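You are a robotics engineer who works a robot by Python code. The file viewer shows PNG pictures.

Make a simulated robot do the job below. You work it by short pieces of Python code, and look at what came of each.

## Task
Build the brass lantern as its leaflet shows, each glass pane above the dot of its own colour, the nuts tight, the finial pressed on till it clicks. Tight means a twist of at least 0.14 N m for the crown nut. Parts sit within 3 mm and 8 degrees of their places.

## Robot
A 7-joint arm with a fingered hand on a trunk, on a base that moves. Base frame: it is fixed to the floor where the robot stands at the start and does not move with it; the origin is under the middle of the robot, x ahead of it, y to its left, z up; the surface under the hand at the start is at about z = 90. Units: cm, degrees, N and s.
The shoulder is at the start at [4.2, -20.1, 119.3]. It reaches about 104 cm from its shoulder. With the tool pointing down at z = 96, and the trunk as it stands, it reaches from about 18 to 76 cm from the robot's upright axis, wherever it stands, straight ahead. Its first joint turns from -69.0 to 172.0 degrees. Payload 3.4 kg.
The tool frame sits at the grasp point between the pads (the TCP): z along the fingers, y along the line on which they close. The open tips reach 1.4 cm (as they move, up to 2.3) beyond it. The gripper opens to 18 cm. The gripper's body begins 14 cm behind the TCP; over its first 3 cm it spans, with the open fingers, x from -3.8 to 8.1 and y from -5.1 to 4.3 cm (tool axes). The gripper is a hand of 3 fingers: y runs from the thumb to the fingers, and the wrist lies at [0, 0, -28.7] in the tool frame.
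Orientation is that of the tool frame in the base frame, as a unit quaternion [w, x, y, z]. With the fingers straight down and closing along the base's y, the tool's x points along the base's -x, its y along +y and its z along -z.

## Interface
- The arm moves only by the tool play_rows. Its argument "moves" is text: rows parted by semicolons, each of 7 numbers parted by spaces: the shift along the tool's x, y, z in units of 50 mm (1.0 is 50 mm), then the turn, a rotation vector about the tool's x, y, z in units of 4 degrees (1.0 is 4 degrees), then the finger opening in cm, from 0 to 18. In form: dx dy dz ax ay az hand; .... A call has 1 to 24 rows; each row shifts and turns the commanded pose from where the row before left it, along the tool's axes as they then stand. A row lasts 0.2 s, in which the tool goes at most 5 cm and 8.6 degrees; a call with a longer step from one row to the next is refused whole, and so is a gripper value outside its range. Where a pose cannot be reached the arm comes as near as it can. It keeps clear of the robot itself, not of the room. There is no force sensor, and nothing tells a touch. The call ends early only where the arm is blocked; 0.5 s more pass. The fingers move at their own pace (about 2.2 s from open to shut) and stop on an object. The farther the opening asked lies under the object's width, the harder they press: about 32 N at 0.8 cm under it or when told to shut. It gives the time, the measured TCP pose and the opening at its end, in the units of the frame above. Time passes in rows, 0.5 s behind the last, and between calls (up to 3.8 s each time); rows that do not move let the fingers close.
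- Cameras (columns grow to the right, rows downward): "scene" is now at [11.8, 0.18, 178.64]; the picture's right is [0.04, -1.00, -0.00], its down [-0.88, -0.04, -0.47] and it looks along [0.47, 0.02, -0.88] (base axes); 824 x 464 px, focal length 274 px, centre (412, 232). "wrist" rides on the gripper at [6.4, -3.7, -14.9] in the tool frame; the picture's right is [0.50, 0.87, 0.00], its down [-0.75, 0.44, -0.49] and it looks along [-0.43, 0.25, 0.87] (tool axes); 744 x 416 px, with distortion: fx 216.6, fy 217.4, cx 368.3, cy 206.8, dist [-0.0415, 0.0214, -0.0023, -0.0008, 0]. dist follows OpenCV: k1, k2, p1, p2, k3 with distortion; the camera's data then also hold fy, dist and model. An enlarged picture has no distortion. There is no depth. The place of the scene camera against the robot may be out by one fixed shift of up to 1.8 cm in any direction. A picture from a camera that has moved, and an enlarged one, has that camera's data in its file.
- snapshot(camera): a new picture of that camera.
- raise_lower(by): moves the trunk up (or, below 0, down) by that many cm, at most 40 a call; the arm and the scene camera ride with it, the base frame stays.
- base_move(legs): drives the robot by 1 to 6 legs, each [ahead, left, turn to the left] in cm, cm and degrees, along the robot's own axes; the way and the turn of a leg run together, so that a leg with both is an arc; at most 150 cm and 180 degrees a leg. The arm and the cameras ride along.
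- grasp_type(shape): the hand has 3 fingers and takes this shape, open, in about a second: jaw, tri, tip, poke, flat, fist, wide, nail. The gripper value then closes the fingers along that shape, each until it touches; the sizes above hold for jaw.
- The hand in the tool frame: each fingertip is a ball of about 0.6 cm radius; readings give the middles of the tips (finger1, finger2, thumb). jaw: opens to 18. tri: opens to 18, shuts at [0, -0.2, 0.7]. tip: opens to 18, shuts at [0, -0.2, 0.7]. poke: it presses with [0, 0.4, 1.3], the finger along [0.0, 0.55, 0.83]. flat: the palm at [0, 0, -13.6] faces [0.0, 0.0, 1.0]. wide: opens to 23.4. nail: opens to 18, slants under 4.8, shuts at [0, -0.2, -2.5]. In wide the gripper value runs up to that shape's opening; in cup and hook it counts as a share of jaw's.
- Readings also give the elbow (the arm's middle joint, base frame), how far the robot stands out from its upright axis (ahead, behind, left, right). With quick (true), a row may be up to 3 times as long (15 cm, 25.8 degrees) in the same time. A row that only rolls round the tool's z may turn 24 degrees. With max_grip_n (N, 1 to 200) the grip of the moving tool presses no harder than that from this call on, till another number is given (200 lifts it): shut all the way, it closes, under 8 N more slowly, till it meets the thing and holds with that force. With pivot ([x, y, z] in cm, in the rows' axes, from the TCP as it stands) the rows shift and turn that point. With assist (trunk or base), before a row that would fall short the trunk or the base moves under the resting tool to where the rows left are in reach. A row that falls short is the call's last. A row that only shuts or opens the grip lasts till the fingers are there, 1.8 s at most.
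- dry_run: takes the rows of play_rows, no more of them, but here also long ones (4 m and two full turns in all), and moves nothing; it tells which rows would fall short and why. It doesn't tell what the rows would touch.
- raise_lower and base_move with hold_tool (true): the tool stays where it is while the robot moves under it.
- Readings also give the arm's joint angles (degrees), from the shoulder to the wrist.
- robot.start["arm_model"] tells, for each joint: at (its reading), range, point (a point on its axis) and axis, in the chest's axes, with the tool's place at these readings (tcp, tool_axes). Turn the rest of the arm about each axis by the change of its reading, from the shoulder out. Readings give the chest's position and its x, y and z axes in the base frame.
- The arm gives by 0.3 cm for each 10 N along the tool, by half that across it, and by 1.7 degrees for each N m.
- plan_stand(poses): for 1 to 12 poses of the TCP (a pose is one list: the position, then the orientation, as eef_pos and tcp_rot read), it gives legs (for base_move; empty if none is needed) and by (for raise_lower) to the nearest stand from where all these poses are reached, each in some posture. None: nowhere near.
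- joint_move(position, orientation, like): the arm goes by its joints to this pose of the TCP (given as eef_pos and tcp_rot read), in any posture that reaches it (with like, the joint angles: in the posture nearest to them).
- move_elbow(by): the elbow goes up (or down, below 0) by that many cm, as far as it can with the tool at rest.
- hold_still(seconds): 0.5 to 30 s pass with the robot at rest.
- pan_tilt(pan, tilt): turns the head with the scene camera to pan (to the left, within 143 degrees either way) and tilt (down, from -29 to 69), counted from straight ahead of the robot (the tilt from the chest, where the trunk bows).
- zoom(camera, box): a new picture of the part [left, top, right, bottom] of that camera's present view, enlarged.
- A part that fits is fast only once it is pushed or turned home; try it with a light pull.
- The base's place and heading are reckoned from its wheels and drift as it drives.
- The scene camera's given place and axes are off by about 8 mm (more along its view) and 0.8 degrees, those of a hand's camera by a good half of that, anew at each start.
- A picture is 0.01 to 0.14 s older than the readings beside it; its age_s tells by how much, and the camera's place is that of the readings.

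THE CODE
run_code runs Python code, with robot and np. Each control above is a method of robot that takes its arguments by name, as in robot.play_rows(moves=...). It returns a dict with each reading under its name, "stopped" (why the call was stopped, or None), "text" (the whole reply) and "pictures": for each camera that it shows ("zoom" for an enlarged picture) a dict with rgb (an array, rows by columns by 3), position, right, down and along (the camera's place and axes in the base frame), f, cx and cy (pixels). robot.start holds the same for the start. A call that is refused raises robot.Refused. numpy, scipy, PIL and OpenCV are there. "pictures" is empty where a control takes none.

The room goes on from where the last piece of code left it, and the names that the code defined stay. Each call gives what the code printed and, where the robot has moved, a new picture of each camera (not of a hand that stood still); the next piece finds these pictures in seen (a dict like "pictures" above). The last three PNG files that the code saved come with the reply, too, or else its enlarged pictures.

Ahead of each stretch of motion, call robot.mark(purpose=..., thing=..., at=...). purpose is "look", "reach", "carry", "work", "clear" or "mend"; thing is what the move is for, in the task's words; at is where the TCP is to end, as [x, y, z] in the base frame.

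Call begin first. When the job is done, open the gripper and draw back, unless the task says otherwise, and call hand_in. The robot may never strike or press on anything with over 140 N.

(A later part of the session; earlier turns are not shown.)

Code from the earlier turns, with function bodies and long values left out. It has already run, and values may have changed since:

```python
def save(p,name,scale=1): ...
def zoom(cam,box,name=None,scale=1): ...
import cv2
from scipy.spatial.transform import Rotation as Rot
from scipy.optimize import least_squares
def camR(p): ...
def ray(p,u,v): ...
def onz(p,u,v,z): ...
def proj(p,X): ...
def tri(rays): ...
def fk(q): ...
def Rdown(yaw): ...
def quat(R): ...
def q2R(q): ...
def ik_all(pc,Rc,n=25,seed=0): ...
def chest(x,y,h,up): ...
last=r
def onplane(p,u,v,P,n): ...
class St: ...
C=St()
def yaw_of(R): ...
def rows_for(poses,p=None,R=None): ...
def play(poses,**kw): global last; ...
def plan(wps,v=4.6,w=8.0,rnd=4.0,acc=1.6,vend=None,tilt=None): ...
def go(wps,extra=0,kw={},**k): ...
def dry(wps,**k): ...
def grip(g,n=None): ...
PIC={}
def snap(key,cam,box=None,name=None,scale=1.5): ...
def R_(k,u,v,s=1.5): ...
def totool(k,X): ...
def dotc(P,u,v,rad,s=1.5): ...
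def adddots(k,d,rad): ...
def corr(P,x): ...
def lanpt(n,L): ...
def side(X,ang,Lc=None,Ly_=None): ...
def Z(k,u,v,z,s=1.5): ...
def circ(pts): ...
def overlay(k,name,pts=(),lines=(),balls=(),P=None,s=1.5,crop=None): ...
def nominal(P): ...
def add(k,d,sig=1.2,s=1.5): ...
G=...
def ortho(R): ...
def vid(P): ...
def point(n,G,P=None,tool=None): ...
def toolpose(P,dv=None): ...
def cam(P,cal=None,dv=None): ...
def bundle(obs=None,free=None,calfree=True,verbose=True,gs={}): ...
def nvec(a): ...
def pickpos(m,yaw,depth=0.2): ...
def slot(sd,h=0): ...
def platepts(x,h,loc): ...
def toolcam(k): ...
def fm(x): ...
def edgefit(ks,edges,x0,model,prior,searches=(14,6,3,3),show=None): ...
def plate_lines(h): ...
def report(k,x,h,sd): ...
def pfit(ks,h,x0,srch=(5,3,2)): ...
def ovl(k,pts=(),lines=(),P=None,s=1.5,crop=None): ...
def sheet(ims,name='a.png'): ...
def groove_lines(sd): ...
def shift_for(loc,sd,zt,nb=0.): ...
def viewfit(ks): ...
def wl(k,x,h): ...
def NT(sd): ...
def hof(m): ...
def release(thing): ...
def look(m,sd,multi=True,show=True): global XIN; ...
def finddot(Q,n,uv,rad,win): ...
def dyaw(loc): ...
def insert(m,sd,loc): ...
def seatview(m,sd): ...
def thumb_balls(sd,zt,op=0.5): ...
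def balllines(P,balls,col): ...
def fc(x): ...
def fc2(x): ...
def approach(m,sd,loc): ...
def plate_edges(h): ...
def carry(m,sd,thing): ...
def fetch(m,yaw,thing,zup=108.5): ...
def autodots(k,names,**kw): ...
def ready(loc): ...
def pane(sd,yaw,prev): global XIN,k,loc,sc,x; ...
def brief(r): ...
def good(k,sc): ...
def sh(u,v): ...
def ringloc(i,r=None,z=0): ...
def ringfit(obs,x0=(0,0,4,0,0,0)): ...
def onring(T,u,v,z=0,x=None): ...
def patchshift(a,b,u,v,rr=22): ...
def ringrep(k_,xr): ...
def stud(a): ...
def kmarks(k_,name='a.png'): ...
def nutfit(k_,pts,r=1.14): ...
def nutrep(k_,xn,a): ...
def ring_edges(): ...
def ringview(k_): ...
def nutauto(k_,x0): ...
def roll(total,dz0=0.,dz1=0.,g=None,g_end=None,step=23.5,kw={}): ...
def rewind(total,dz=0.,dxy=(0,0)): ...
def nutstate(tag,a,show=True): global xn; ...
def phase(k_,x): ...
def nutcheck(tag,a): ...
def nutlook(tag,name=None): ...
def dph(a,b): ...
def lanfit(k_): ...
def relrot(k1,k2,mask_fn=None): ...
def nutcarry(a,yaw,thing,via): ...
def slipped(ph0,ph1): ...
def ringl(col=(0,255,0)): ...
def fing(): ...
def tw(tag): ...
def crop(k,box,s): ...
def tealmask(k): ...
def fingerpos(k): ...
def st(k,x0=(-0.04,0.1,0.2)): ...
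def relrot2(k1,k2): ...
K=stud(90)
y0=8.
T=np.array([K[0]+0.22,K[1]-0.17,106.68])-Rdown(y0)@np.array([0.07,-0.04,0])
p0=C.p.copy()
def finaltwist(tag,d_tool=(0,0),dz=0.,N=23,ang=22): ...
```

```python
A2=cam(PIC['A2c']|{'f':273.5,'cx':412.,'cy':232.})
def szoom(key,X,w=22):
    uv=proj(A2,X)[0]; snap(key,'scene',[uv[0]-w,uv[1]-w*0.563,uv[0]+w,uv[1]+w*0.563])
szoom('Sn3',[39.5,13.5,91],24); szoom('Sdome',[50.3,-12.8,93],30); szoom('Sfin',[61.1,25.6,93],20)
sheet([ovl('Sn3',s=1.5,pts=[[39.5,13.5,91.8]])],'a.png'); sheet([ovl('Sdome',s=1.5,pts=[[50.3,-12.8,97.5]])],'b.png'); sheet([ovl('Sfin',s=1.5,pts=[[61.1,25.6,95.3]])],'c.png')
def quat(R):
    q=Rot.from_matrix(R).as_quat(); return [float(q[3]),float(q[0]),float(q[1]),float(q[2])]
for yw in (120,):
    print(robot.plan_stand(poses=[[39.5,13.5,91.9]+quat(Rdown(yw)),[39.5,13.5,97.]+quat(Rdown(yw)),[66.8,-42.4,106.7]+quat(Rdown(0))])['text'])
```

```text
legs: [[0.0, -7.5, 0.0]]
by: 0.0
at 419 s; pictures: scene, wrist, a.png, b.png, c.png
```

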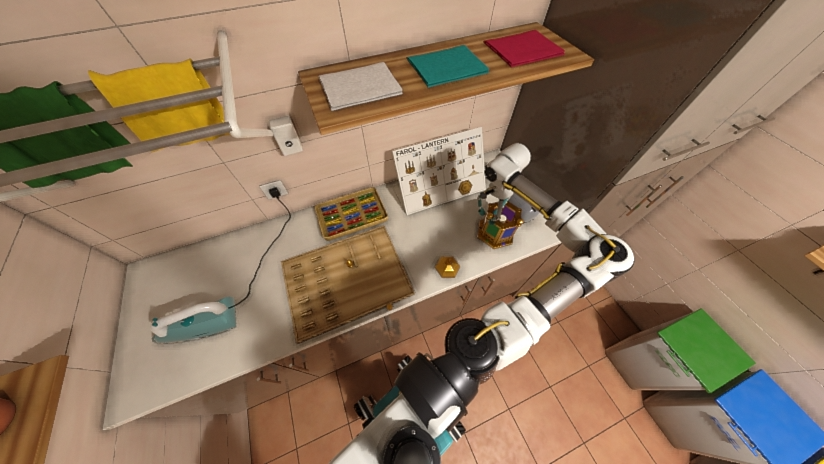

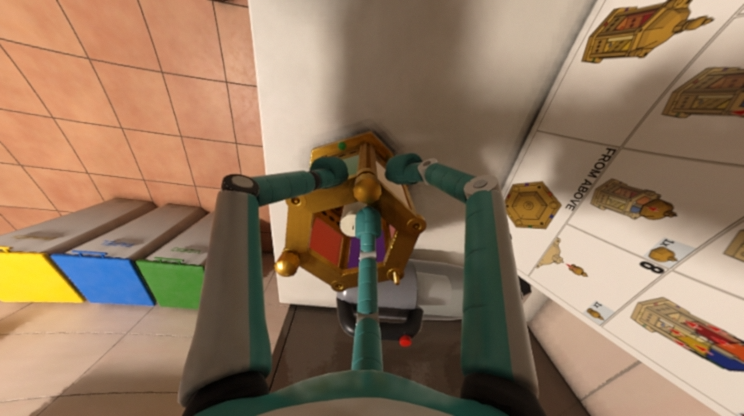

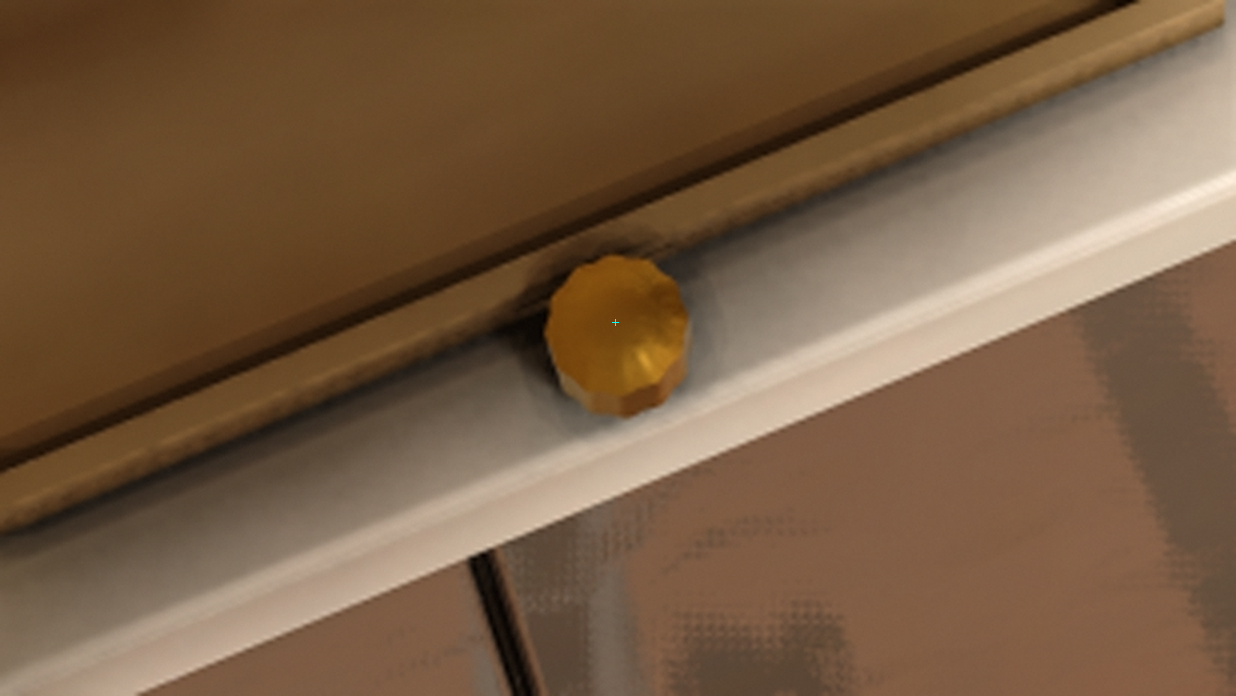

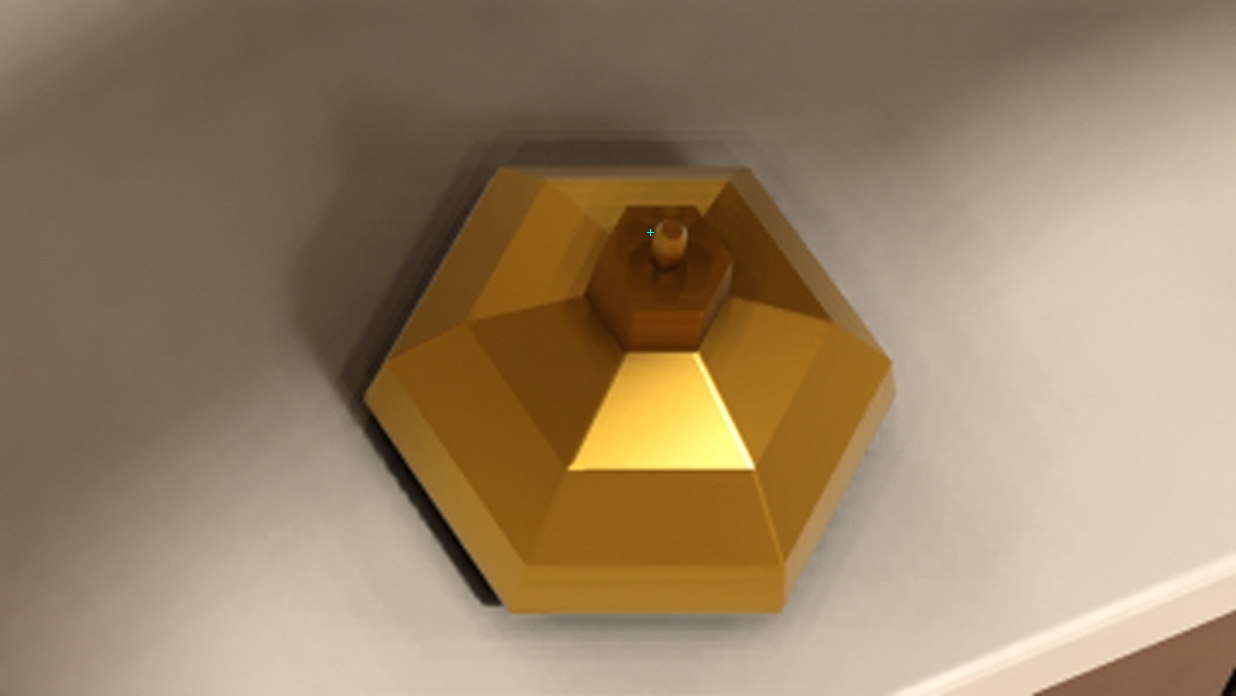

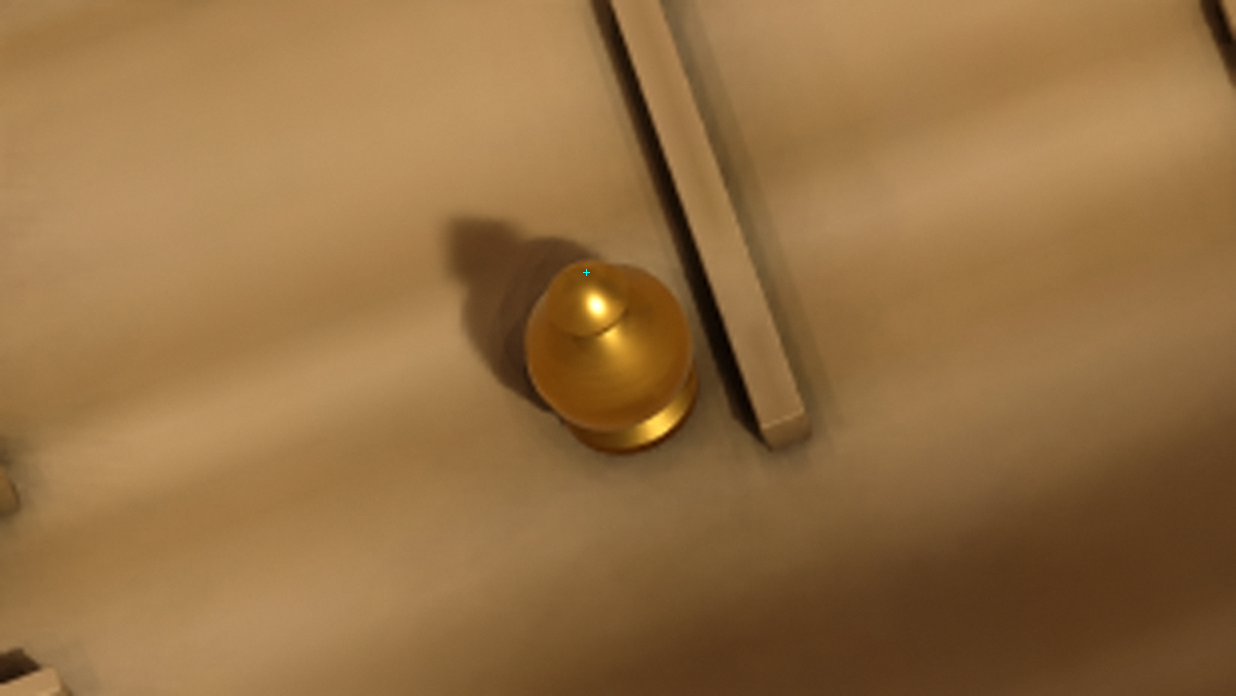

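```python
print(G['z0'], onz(cam('Sn3'),617/1.5,326/1.5,91.8))
N3=onz(cam('Sn3'),617/1.5,326/1.5,91.8)
cands=[]
for k,P in PIC.items():
    if P.get('cam')!='wrist': continue
    try: Q=cam(k)
    except Exception as e: continue
    c=(N3-Q['position'])@camR(Q)
    if c[2]<=0: continue
    uv=proj(Q,N3)[0]; h,w=np.asarray(P['rgb']).shape[:2]
    if 10<uv[0]<w-10 and 10<uv[1]<h-10 and abs(c[0]/c[2])<2 and abs(c[1]/c[2])<1.2: cands.append((round(Q['f']/np.linalg.norm(c),1),k,np.round(uv),np.round(Q['position'])))
for c in sorted(cands,key=lambda t:-t[0])[:12]: print(c)
```

```text
90.79387383961462 [39.442 13.488 91.8  ]
Traceback (most recent call last):
  File "code123", line 5, in <module>
    if P.get('cam')!='wrist': continue
       ^^^^^
AttributeError: 'NoneType' object has no attribute 'get'
at 419 s; pictures: none, as the robot has not moved
```

```python
PIC.pop('q6i',None)
def views(X,n=12):
    cands=[]
    for k,P in PIC.items():
        if P.get('cam')!='wrist': continue
        try: Q=cam(k)
        except Exception as e: continue
        c=(np.array(X)-Q['position'])@camR(Q)
        if c[2]<=0: continue
        uv=proj(Q,X)[0]; h,w=np.asarray(P['rgb']).shape[:2]
        if 10<uv[0]<w-10 and 10<uv[1]<h-10 and abs(c[0]/c[2])<2 and abs(c[1]/c[2])<1.2: cands.append((round(float(Q['f']/np.linalg.norm(c)),1),k,np.round(uv),np.round(Q['position'])))
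    return sorted(cands,key=lambda t:-t[0])[:n]
vs=views(N3)
for c in vs: print(c)
def around(k,X,r=7,size=480,**kw):
    Q=cam(k); uv=proj(Q,X)[0]; ppc=Q['f']/((np.array(X)-Q['position'])@Q['along']); s=size/(2*r*ppc)
    return ovl(k,s=s,crop=tuple(int(x) for x in (uv[0]*s-size/2,uv[1]*s-size/2,uv[0]*s+size/2,uv[1]*s+size/2)),**kw)
sheet([around(c[1],N3,5,pts=[N3]) for c in vs[:3]],'a.png'); sheet([around(c[1],N3,5,pts=[N3]) for c in vs[3:6]],'b.png')
```

```text
(7.0, 'c1full', array([277., 102.]), array([ 36.,  24., 121.]))
(5.0, 'V1full', array([248., 301.]), array([ 36.,  49., 115.]))
Traceback (most recent call last):
  File "code124", line 18, in <module>
    sheet([around(c[1],N3,5,pts=[N3]) for c in vs[:3]],'a.png'); sheet([around(c[1],N3,5,pts=[N3]) for c in vs[3:6]],'b.png')
                                                                 ~~~~~^^^^^^^^^^^^^^^^^^^^^^^^^^^^^^^^^^^^^^^^^^^^^^^^^^^^^^^
  File "code35", line 11, in sheet
    o=Image.new('RGB',(sum(i.width for i in ims),max(i.height for i in ims))); x=0
                                                 ~~~^^^^^^^^^^^^^^^^^^^^^^^
ValueError: max() iterable argument is empty
at 419 s; pictures: a.png
```

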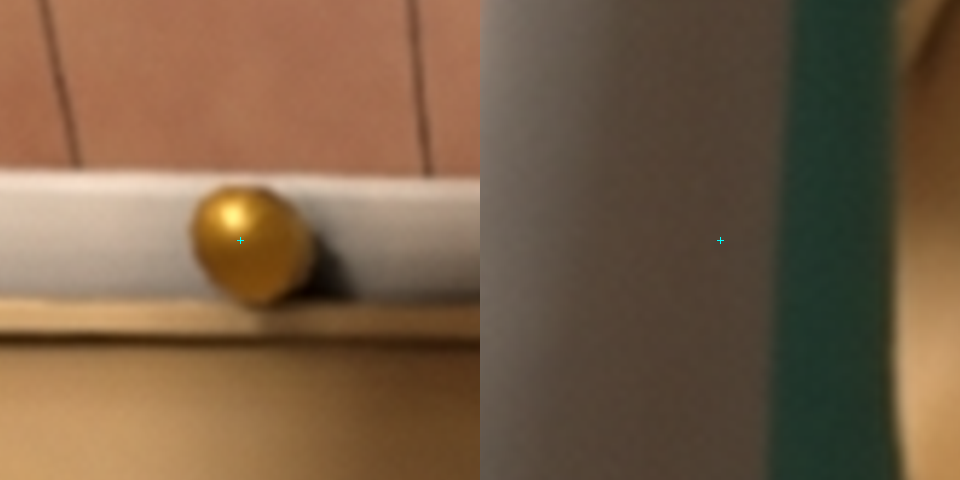

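```python
snap('TC1','scene',[401,286,423,298.4]); snap('TC2','scene',[288,334,310,346.4]); snap('TC3','scene',[275,256,297,268.4])
sheet([ovl('TC1',s=1.0)],'a.png'); sheet([ovl('TC2',s=1.0)],'b.png'); sheet([ovl('TC3',s=1.0)],'c.png'); print(cam('TC1')['position'])
```

```text
[  6.908  12.705 194.17 ]
at 419 s; pictures: a.png, b.png, c.png
```

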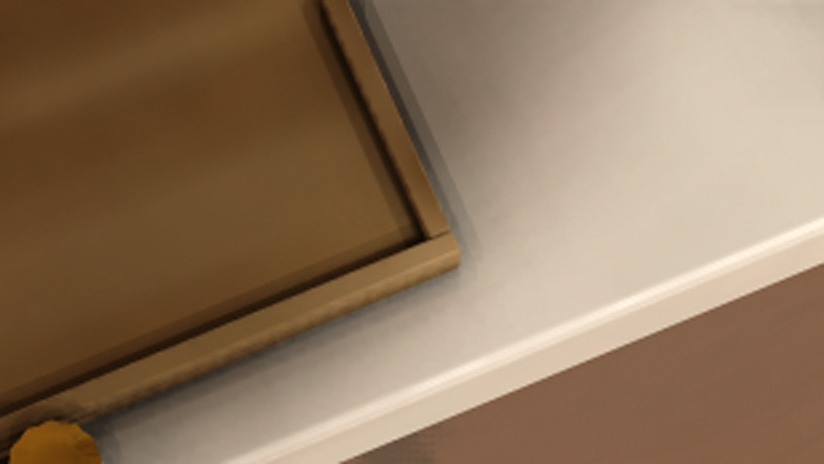

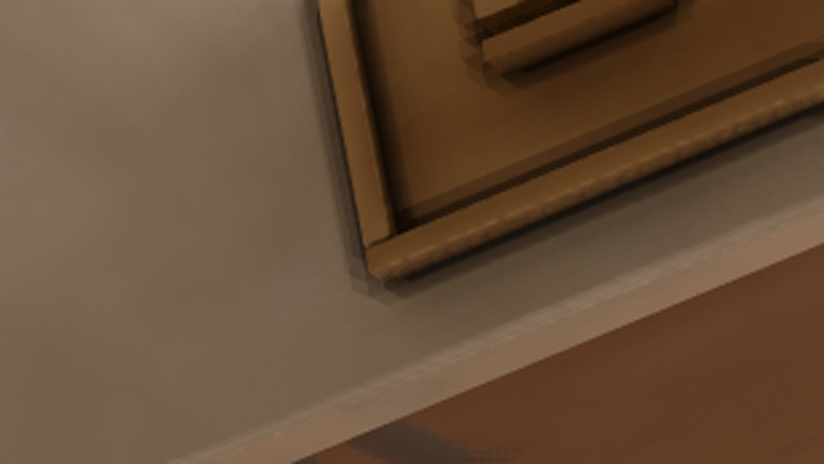

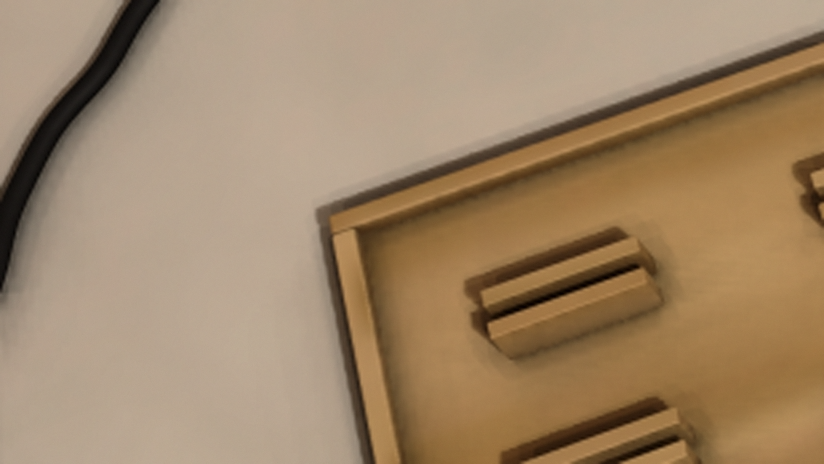

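```python
def vheight(k,top,bot,z0=90.0):
    Q=cam(k); B=onz(Q,*bot,z0); o,d=ray(Q,*top); t=((B-o)[:2]@d[:2])/(d[:2]@d[:2]); T=o+t*d; return B,T
print(vheight('TC1',(459,250),(459,267))); print(vheight('TC2',(369,267),(386,283)))
a=onz(cam('TC1'),459,267,90); b=onz(cam('TC2'),386,283,90); t=(b-a)/np.linalg.norm(b-a); n=np.array([t[1],-t[0],0]); print('dir',np.degrees(np.arctan2(t[1],t[0])),'normal',n,'nut from the rim face',(N3-a)@n)
print('rim top inner',(onz(cam('TC1'),425,240,91.3)-a)@n, 'counter edge',(onz(cam('TC1'),600,318,90)-a)@n,(onz(cam('TC1'),600,355,88)-a)@n)
print('inner rim h',vheight('TC3',(500,184),(503,193),90.8))
```

```text
(array([42.426,  2.832, 90.   ]), array([42.428,  2.839, 91.211]))
(array([35.306, 48.299, 90.   ]), array([35.399, 48.224, 91.26 ]))
dir 98.90048546110314 normal [0.988 0.155 0.   ] nut from the rim face -1.2994778732161607
rim top inner 0.5334935301760998 counter edge -2.545617924290136 -2.8085970749218867
inner rim h (array([69.629, 49.368, 90.8  ]), array([69.671, 49.295, 91.207]))
at 419 s; pictures: none, as the robot has not moved
```

```python
def drylong(pl):
    p=C.p.copy(); R=C.R.copy(); rows=[]
    for X,yw in pl:
        R2=Rdown(yw); d=R.T@(np.array(X)-p)/5; a=np.degrees(Rot.from_matrix(R.T@R2).as_rotvec())/4
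        rows.append(' '.join('%.4f'%v for v in np.r_[d,a])+' 3.5'); p=np.array(X,float); R=R2
    print(robot.dry_run(moves='; '.join(rows))['text'])
drylong([(C.p+[0,0,5],C.yaw),([54,0,102],70),([39.1,13.4,97],128.9)])
drylong([(C.p+[0,0,5],C.yaw),([54,0,102],70),([45,9,94],110),([39.1,13.4,92],128.9)])
```

```text
would fall short: row 3 (row 3: joint 4 at its end (1 is at the shoulder); short by 11.6 cm and 32.0 degrees; another posture of the arm reaches the last pose; with assist the robot looks for a place from which the rows are in reach)
fingertips at the last pose, as now bent (base frame): [[36.6, 13.1, 96.3], [39.7, 15.8, 96.3], [40.4, 11.7, 96.3]]
would fall short: row 4 (row 4: joint 4, 6 at its end (1 is at the shoulder); short by 6.9 cm and 17.0 degrees; another posture of the arm reaches the last pose; with assist the robot looks for a place from which the rows are in reach)
fingertips at the last pose, as now bent (base frame): [[36.6, 13.2, 91.3], [39.7, 15.8, 91.3], [40.4, 11.8, 91.3]]
at 419 s; pictures: scene, wrist
```

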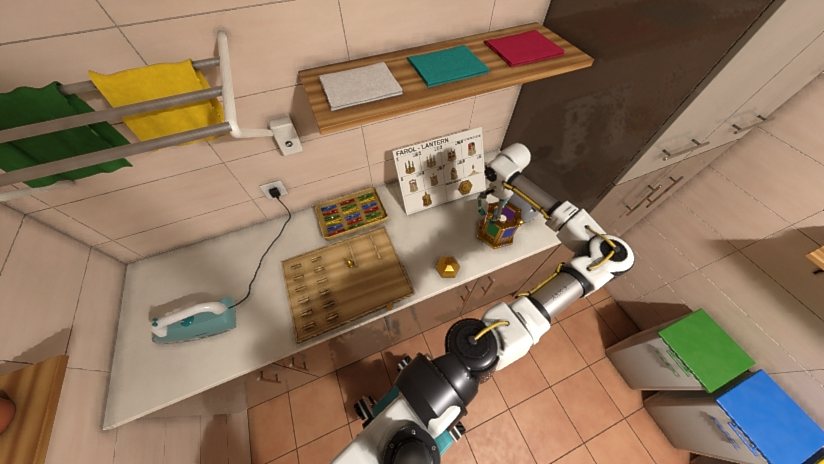

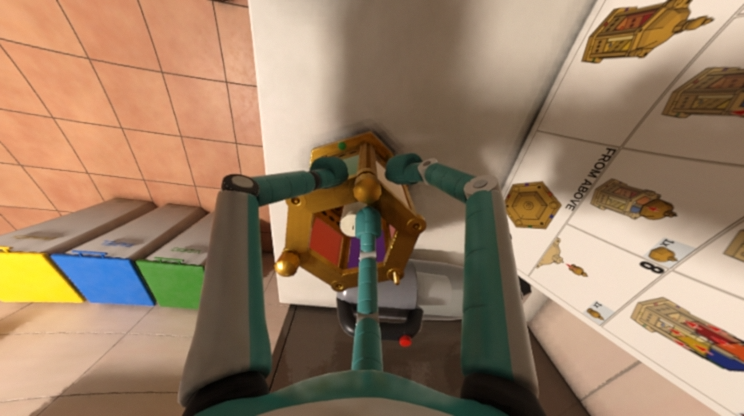

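```python
for dz in (9,):
    D=np.array([0,0,-dz])
    drylong([(np.array([55,-5,104])+D,60),(np.array([45,7,98.5])+D,105),(np.array([39.1,13.4,96])+D,128.9)])
    drylong([(np.array([55,-5,104])+D,60),(np.array([45,7,98.5])+D,105),(np.array([39.1,13.4,96])+D,128.9),(np.array([39.1,13.4,92])+D,128.9),(np.array([39.1,13.4,96])+D,128.9),(np.array([52,3,104])+D,140),(np.array([62,-25,113])+D,160),(np.array([66.8,-42.4,107])+D,169)])
    drylong([(np.array([55,-5,104])+D,60),(np.array([45,7,98.5])+D,105),(np.array([39.1,13.4,98])+D,128.9)])
```

```text
every row is in reach
fingertips at the last pose, as now bent (base frame): [[36.6, 13.2, 86.3], [39.7, 15.8, 86.3], [40.4, 11.8, 86.3]]
every row is in reach
fingertips at the last pose, as now bent (base frame): [[65.1, -44.1, 97.3], [65.8, -40.0, 97.3], [68.9, -42.7, 97.3]]
every row is in reach
fingertips at the last pose, as now bent (base frame): [[36.6, 13.2, 88.3], [39.7, 15.8, 88.3], [40.4, 11.8, 88.3]]
at 419 s; pictures: scene, wrist
```

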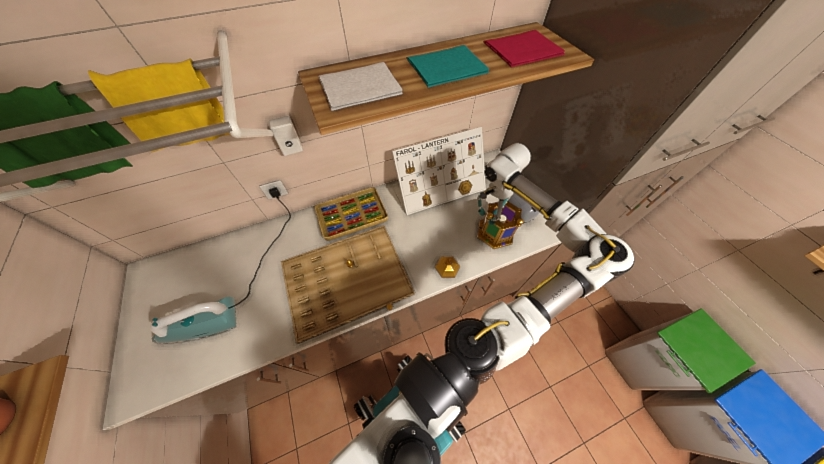

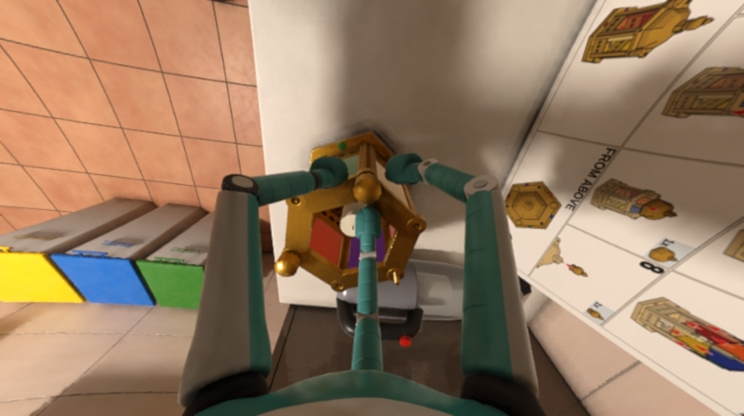

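```python
def cmdpose():
    t=robot.dry_run(moves='0 0 0 0 0 0 %.2f'%C.g)['text']; F=np.array(eval(t.split('(base frame):')[1].strip().split('\n')[0])); Ft=np.array(last['fingertips'])
    return (F-Ft@C.R.T).mean(0)
print(cmdpose()-C.p)
robot.mark(purpose='clear',thing='crown nut 1',at=[float(x) for x in C.p+[0,0,8.5]])
ch0=np.array(last['chest position'])
last=robot.raise_lower(by=8.5); print(last['text'])
C.p=C.p+[0,0,8.5]; brief(last); print(cmdpose()-C.p, np.array(last['chest position'])-ch0)
snap('up1r','wrist',[250,60,490,260]); print(ringview('up1r')); p_,R_=cam('up1r')['tool']; print(p_-C.p,yaw_of(R_)-C.yaw)
snap('A3c','scene'); A3=cam('A3c'); uv=proj(A3,[G['x'],G['y'],102])[0]; SB=[uv[0]-28,uv[1]-26,uv[0]+28,uv[1]+26]; snap('S5','scene',SB); print(SB,lanfit('S5'))
```

```text
[-0.279  0.15  -0.073]
time: 421.1
eef_pos: [60.68, -32.5, 115.13]
tcp_rot: [0.001, 0.789, 0.614, 0.001]
finger_gap: 3.5
shape: jaw
fingertips: [[2.15, 1.11, 0.75], [-2.05, 1.2, 0.73], [0.03, -2.25, 0.68]]
joint angles: [45.1, 107.8, -54.5, 101.8, 100.3, -79.6, 37.2]
elbow: [23.79, -36.28, 150.12]
trunk travel left (down, up): [-53.1, 1.2]
robot x, y, heading: [1.93, 16.82, 25.6]
stands out: [38.5, 28.4, 25.8, 77.4]
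chest position: [2.26, 16.1, 142.14]
chest axes: [[0.8996, 0.4367, -0.0009], [-0.4367, 0.8996, 0.0069], [0.0038, -0.0059, 1.0]]
head pan, tilt: [-40.0, 58.0]
t 421.1 pos [60.68, -32.5, 115.13] err [-0.23  0.2  -0.15] rot [-0.02 -0.16 -0.22] gap 3.5 stop None j7 37.2
[-0.305  0.128 -0.06 ] [-0.16  0.05  8.32]
(array([-0.072,  0.033,  0.083, -0.013, -0.009, -0.014]), 114, 0.9649122807017544, 0.49228400229167374)
[-0.25   0.182 -0.015] -0.19589515358951104
[np.float64(468.4815443875821), np.float64(202.28172262375682), np.float64(524.4815443875821), np.float64(254.28172262375682)] (array([-0.045,  0.024,  0.029]), 129, 0.9612403100775194, 0.5012427617297404)
at 421 s; pictures: scene, wrist, 650_zoom.png, 652_zoom.png
```

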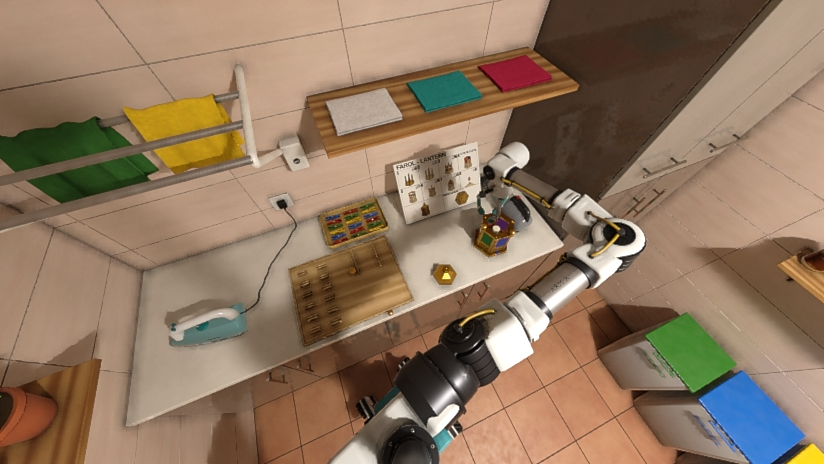

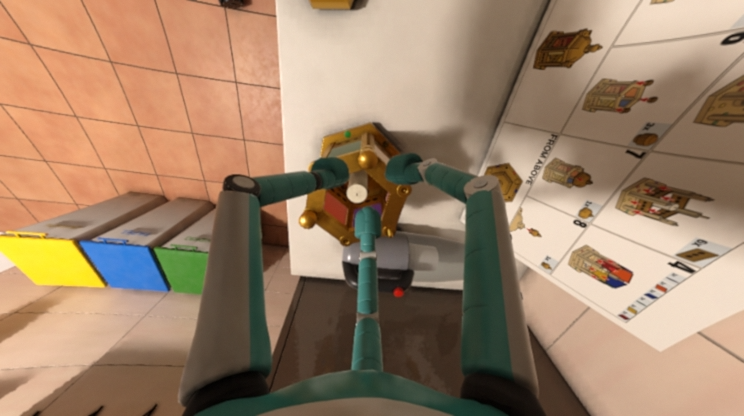

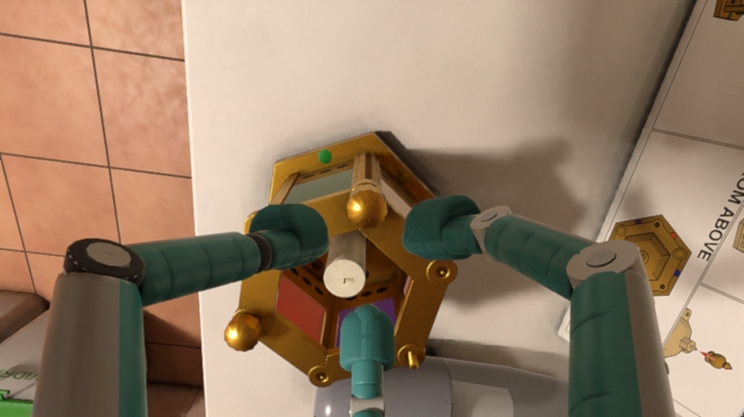

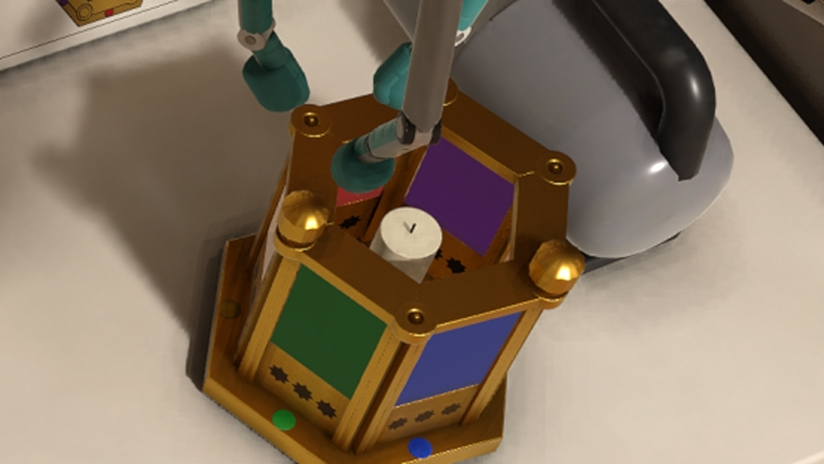

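```python
PIC['A2c_old']=PIC['A2c']; PIC['A2c']=PIC['A3c']; A2=cam(PIC['A2c']|{'f':273.5,'cx':412.,'cy':232.})
nrim=n.copy(); arim=a.copy(); print(nrim,arim)
Hv=N3-0.42*nrim; Hv=np.array([Hv[0]+0.05,Hv[1]-0.2,95.6])
robot.mark(purpose='reach',thing='crown nut 3',at=[float(Hv[0]),float(Hv[1]),92.0])
w=[([56,-7,105.5],55,None),([45,7.5,98.8],108,None),(Hv,128.9,3.2)]
dry(w,rnd=[10,5],v=4.9,acc=1.5,vend=0.9)
go(w,rnd=[10,5],v=4.9,acc=1.5,vend=0.9)
snap('h3','wrist',[318,105,418,200]); szoom('h3s',N3+[0,0,1],22)
sheet([ovl('h3',s=1.5,pts=[N3],lines=[([N3+1.15*nvec(t) for t in range(0,361,10)],(0,255,0))])],'a.png'); sheet([ovl('h3s',s=1.2,pts=[N3])],'b.png')
```

```text
[0.988 0.155 0.   ] [42.426  2.832 90.   ]
22 rows
every row is in reach
fingertips at the last pose, as now bent (base frame): [[36.6, 13.0, 94.9], [39.7, 15.6, 94.9], [40.3, 11.7, 94.9]]
t 426.3 pos [38.88, 13.41, 95.69] err [-0.2   0.19  0.09] rot [ 0.44 -0.21 -0.  ] gap 3.25 stop None j7 -24.0
at 426 s; pictures: scene, wrist, a.png, b.png
```

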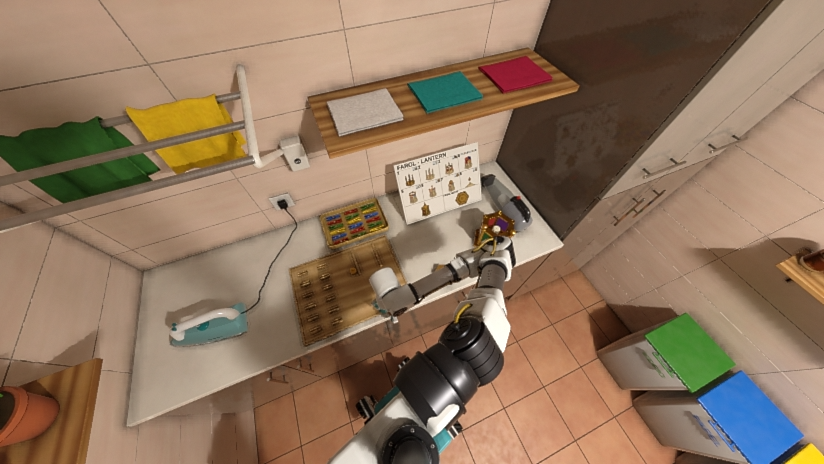

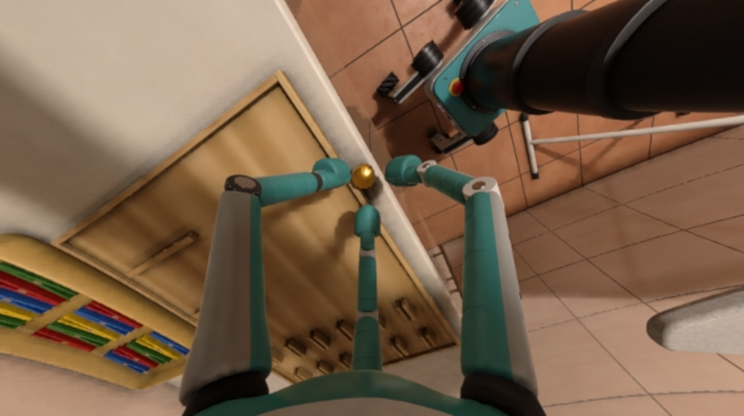

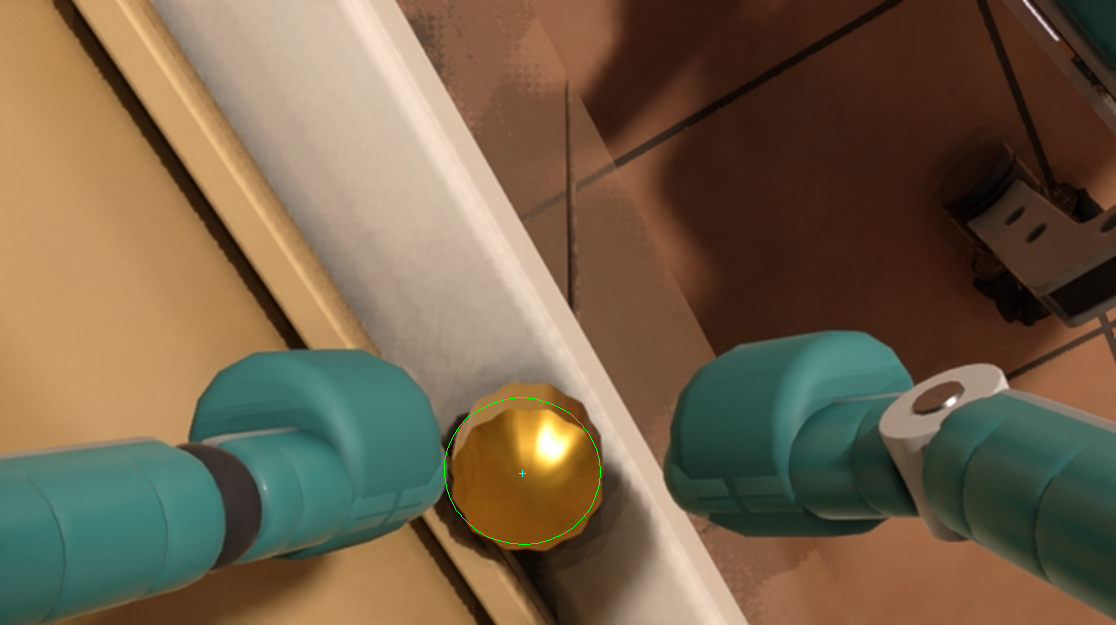

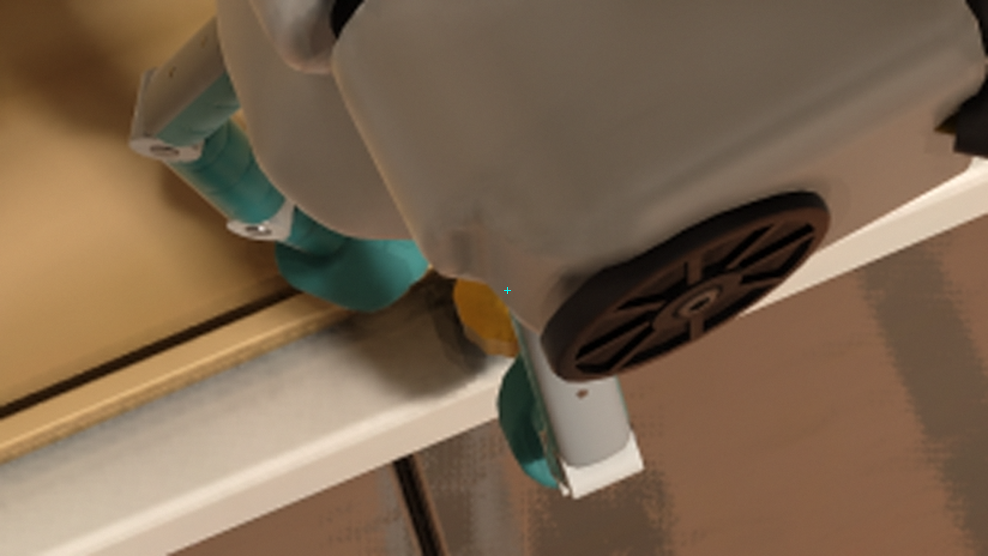

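```python
Q=cam('h3'); Nw=onz(Q,528/1.5,480/1.5,91.8); p_,R_=Q['tool']; print(Nw,N3,p_-C.p)
Tt=Nw-0.38*nrim; Tt[2]=92.1
cmd=Tt-(p_-C.p); print(cmd)
go([(np.array([cmd[0],cmd[1],94.2]),None,3.1),(cmd,None,3.05)],rnd=0.6,v=1.5,acc=0.9,vend=0.4)
snap('h3b','wrist',[330,140,406,215]); szoom('h3bs',N3,22)
o=nutauto('h3ba' if False else 'h3b',np.array([-0.04,0.1,0.3])+C.R.T@(0.38*nrim)); print(o, C.R.T@(0.38*nrim), last['fingertips'])
sheet([ovl('h3b',s=1.3)],'a.png')
```

```text
[39.402 13.617 91.8  ] [39.442 13.488 91.8  ] [-0.164  0.234  0.077]
[39.19  13.324 92.023]
t 427.9 pos [39.02, 13.66, 92.11] err [-0.17  0.34  0.09] rot [ 0.37 -0.36 -0.11] gap 2.9 stop None j7 -25.4
(array([-0.389, -0.269,  0.301]), 32, 0.84375, 0.7435680545983869) [-0.329 -0.19   0.   ] [[2.03, 1.06, 0.76], [-1.74, 1.1, 0.66], [-0.03, -2.03, 0.78]]
at 428 s; pictures: scene, wrist, a.png
```

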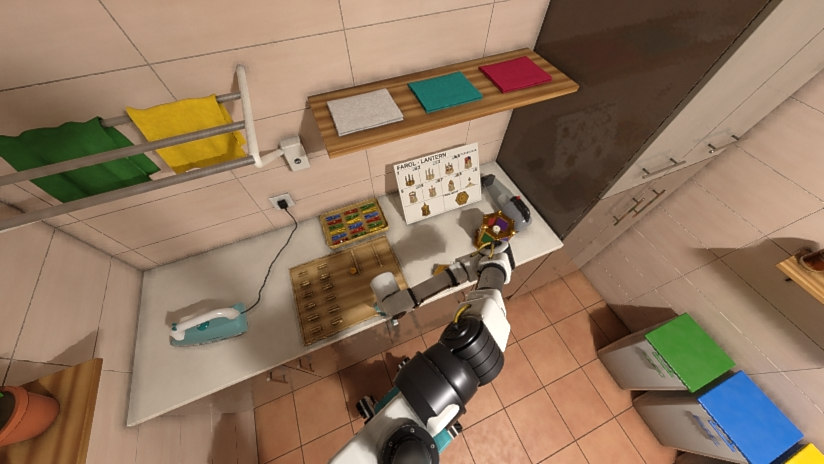

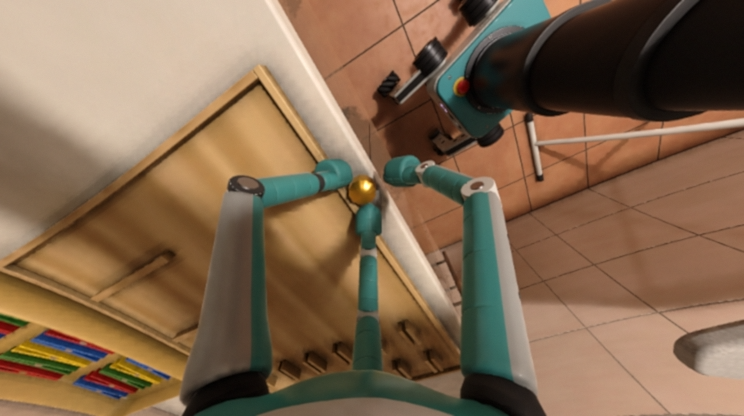

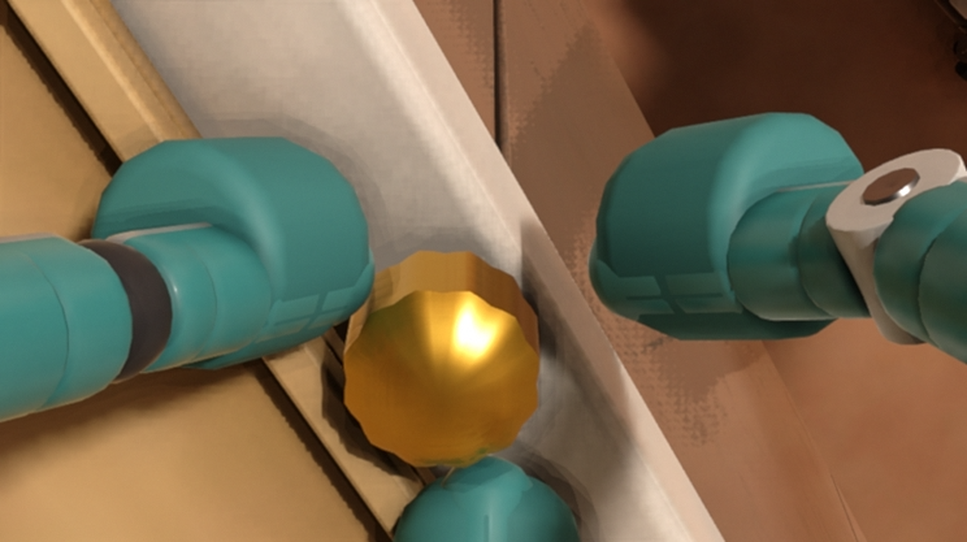

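```python
grip(0,7.5)
snap('h3c','wrist',[330,140,406,215]); o=nutauto('h3c',np.array([-0.04,0.12,0.3])); print(o,last['fingertips'])
x=o[0]; T_=toolcam('h3c')
sheet([ovl('h3c',P=T_,s=1.3,lines=[([x+1.13*nvec(t) for t in range(0,361,10)],(0,255,0)),([x+[0,0,1.15]+1.13*nvec(t) for t in range(-90,31,10)],(0,255,255))]),ovl('n1q',P=toolcam('n1q'),s=1.3,crop=(250,0,750,542),lines=[([np.array([-0.036,0.161,0.176])+[0,0,1.15]+1.13*nvec(t) for t in range(-90,31,10)],(0,255,255))])],'a.png')
```

```text
t 428.8 pos [39.06, 13.66, 92.03] err [-0.13  0.34  0.01] rot [ 0.33 -0.25 -0.  ] gap 1.8 stop None j7 -25.5
(array([ 0.335, -0.167, -0.702]), 13, 0.6923076923076923, 0.9294976705927857) [[1.08, 0.57, 0.82], [-1.45, 1.01, 0.79], [0.05, -1.82, 0.69]]
at 429 s; pictures: scene, wrist, a.png
```

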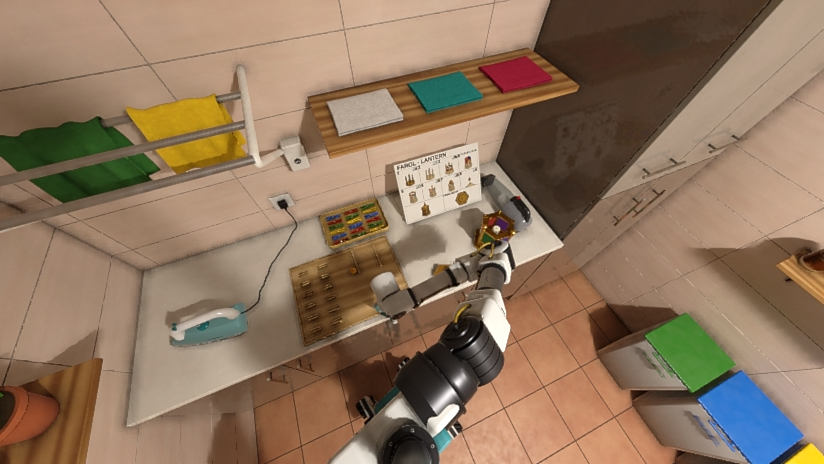

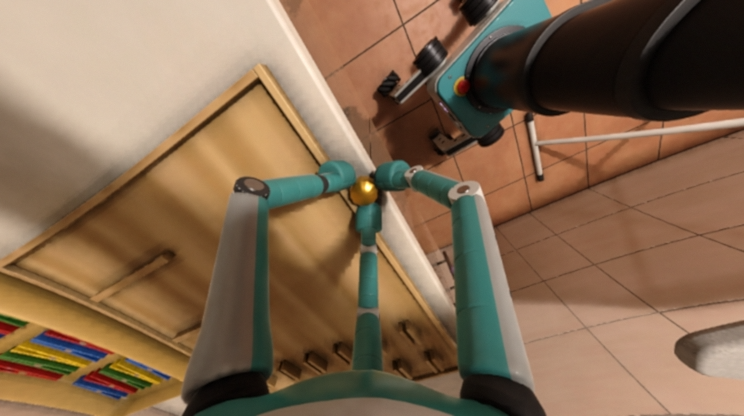

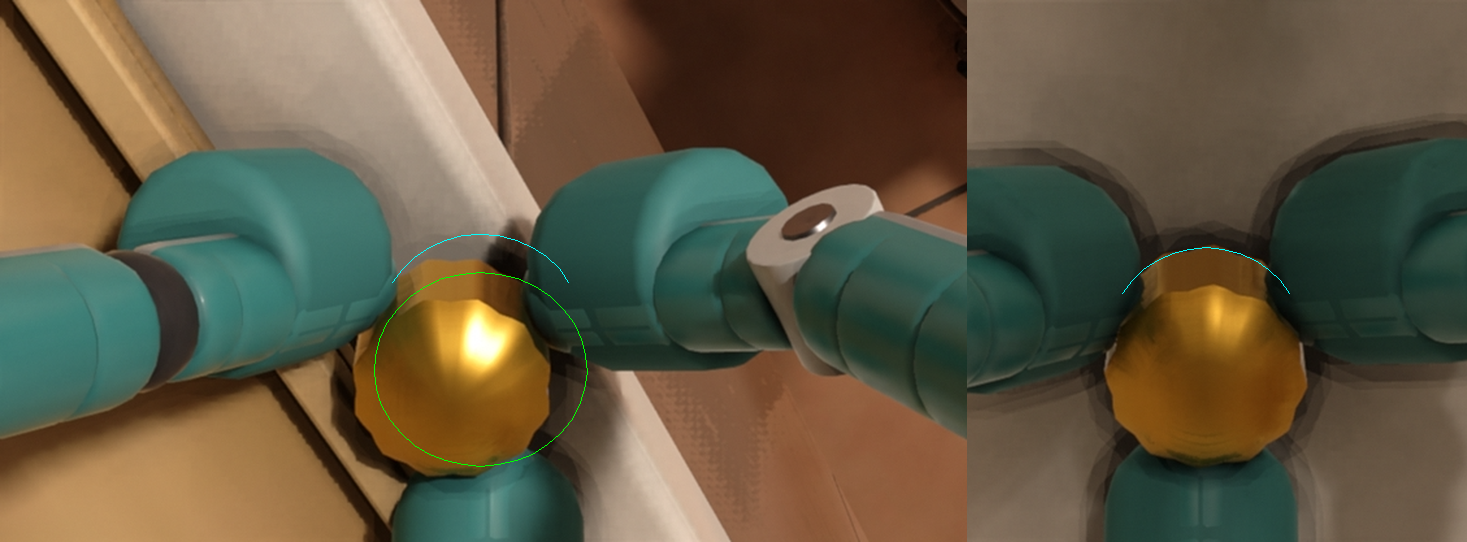

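```python
T_=toolcam('h3c'); x0=onz(T_,348,298,0.3); o=nutauto('h3c',x0); print(x0,o); xn=o[0].copy()
e3=np.array([xn[0]+0.04,xn[1]-0.1,0]); print('offset',e3)
K=stud(330); yw=169.; T=K+[0,0,2.85]-np.array([-0.25,0.15,0.0])-Rdown(yw)@e3; print(K,T)
robot.mark(purpose='carry',thing='crown nut 3',at=[float(T[0]),float(T[1]),107.1])
p0=C.p.copy()
w=[(p0+[0,0,5.0],130,None),([53,2,105],142,None),([62,-24,112.5],160,None),(T+[0,0,2.6],yw-1,None),(T,yw,None)]
dry(w,rnd=[2.2,10,10,1.5],v=4.9,acc=1.3,vend=0.8)
go(w,rnd=[2.2,10,10,1.5],v=4.9,acc=1.3,vend=0.8,kw={'max_grip_n':12})
print(last['text'])
nutlook('u1'); nutstate('u1',330,True); nutrep('u1r',xn,330)
```

```text
[-0.389 -0.124  0.3  ] (array([-0.375, -0.135,  0.181]), 32, 0.75, 0.9342273272694102)
offset [-0.335 -0.235  0.   ]
[ 66.844 -42.436 106.136] [ 66.8   -42.87  108.986]
19 rows
every row is in reach
fingertips at the last pose, as now bent (base frame): [[65.8, -43.6, 108.2], [65.8, -41.1, 108.2], [68.2, -43.0, 108.3]]
t 433.9 pos [66.4, -42.89, 108.8] err [-0.4  -0.02 -0.19] rot [ 0.06 -0.25  0.04] gap 1.92 stop None j7 -164.9
time: 433.9
eef_pos: [66.4, -42.89, 108.8]
tcp_rot: [0.002, -0.636, 0.771, -0.001]
finger_gap: 1.92
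shape: jaw
fingertips: [[1.06, 0.63, 0.72], [-1.32, 0.84, 0.66], [0.02, -1.59, 0.74]]
joint angles: [43.7, 94.7, -55.0, 72.3, 96.3, -80.0, -164.9]
elbow: [30.02, -34.49, 143.95]
joints allow a turn about the tool's z of: [330.0, 0.0]
trunk travel left (down, up): [-53.1, 1.2]
robot x, y, heading: [1.93, 16.82, 25.6]
stands out: [39.2, 28.4, 25.8, 91.8]
chest position: [2.28, 15.99, 142.18]
chest axes: [[0.8996, 0.4367, -0.0011], [-0.4367, 0.8996, 0.0075], [0.0043, -0.0063, 1.0]]
head pan, tilt: [-40.0, 58.0]
u1 view [ 0.038  0.03  -0.007  0.018 -0.017 -0.034] 102 0.94 | nut in tool [-0.472 -0.169  0.172] 32 0.81
   band top over ring 3.772 (on axis 4.030) xy off [-0.108  0.1  ] tool axis off [-0.362 -0.331] true-cmd [-0.32   0.102 -0.128] yaw lag 0.02
nut bottom - stud top [-0.103  0.103  0.752] tool axis - stud [-0.358 -0.329  0.722] true-cmd [-0.32   0.102 -0.128]
at 434 s; pictures: scene, wrist, a.png
```

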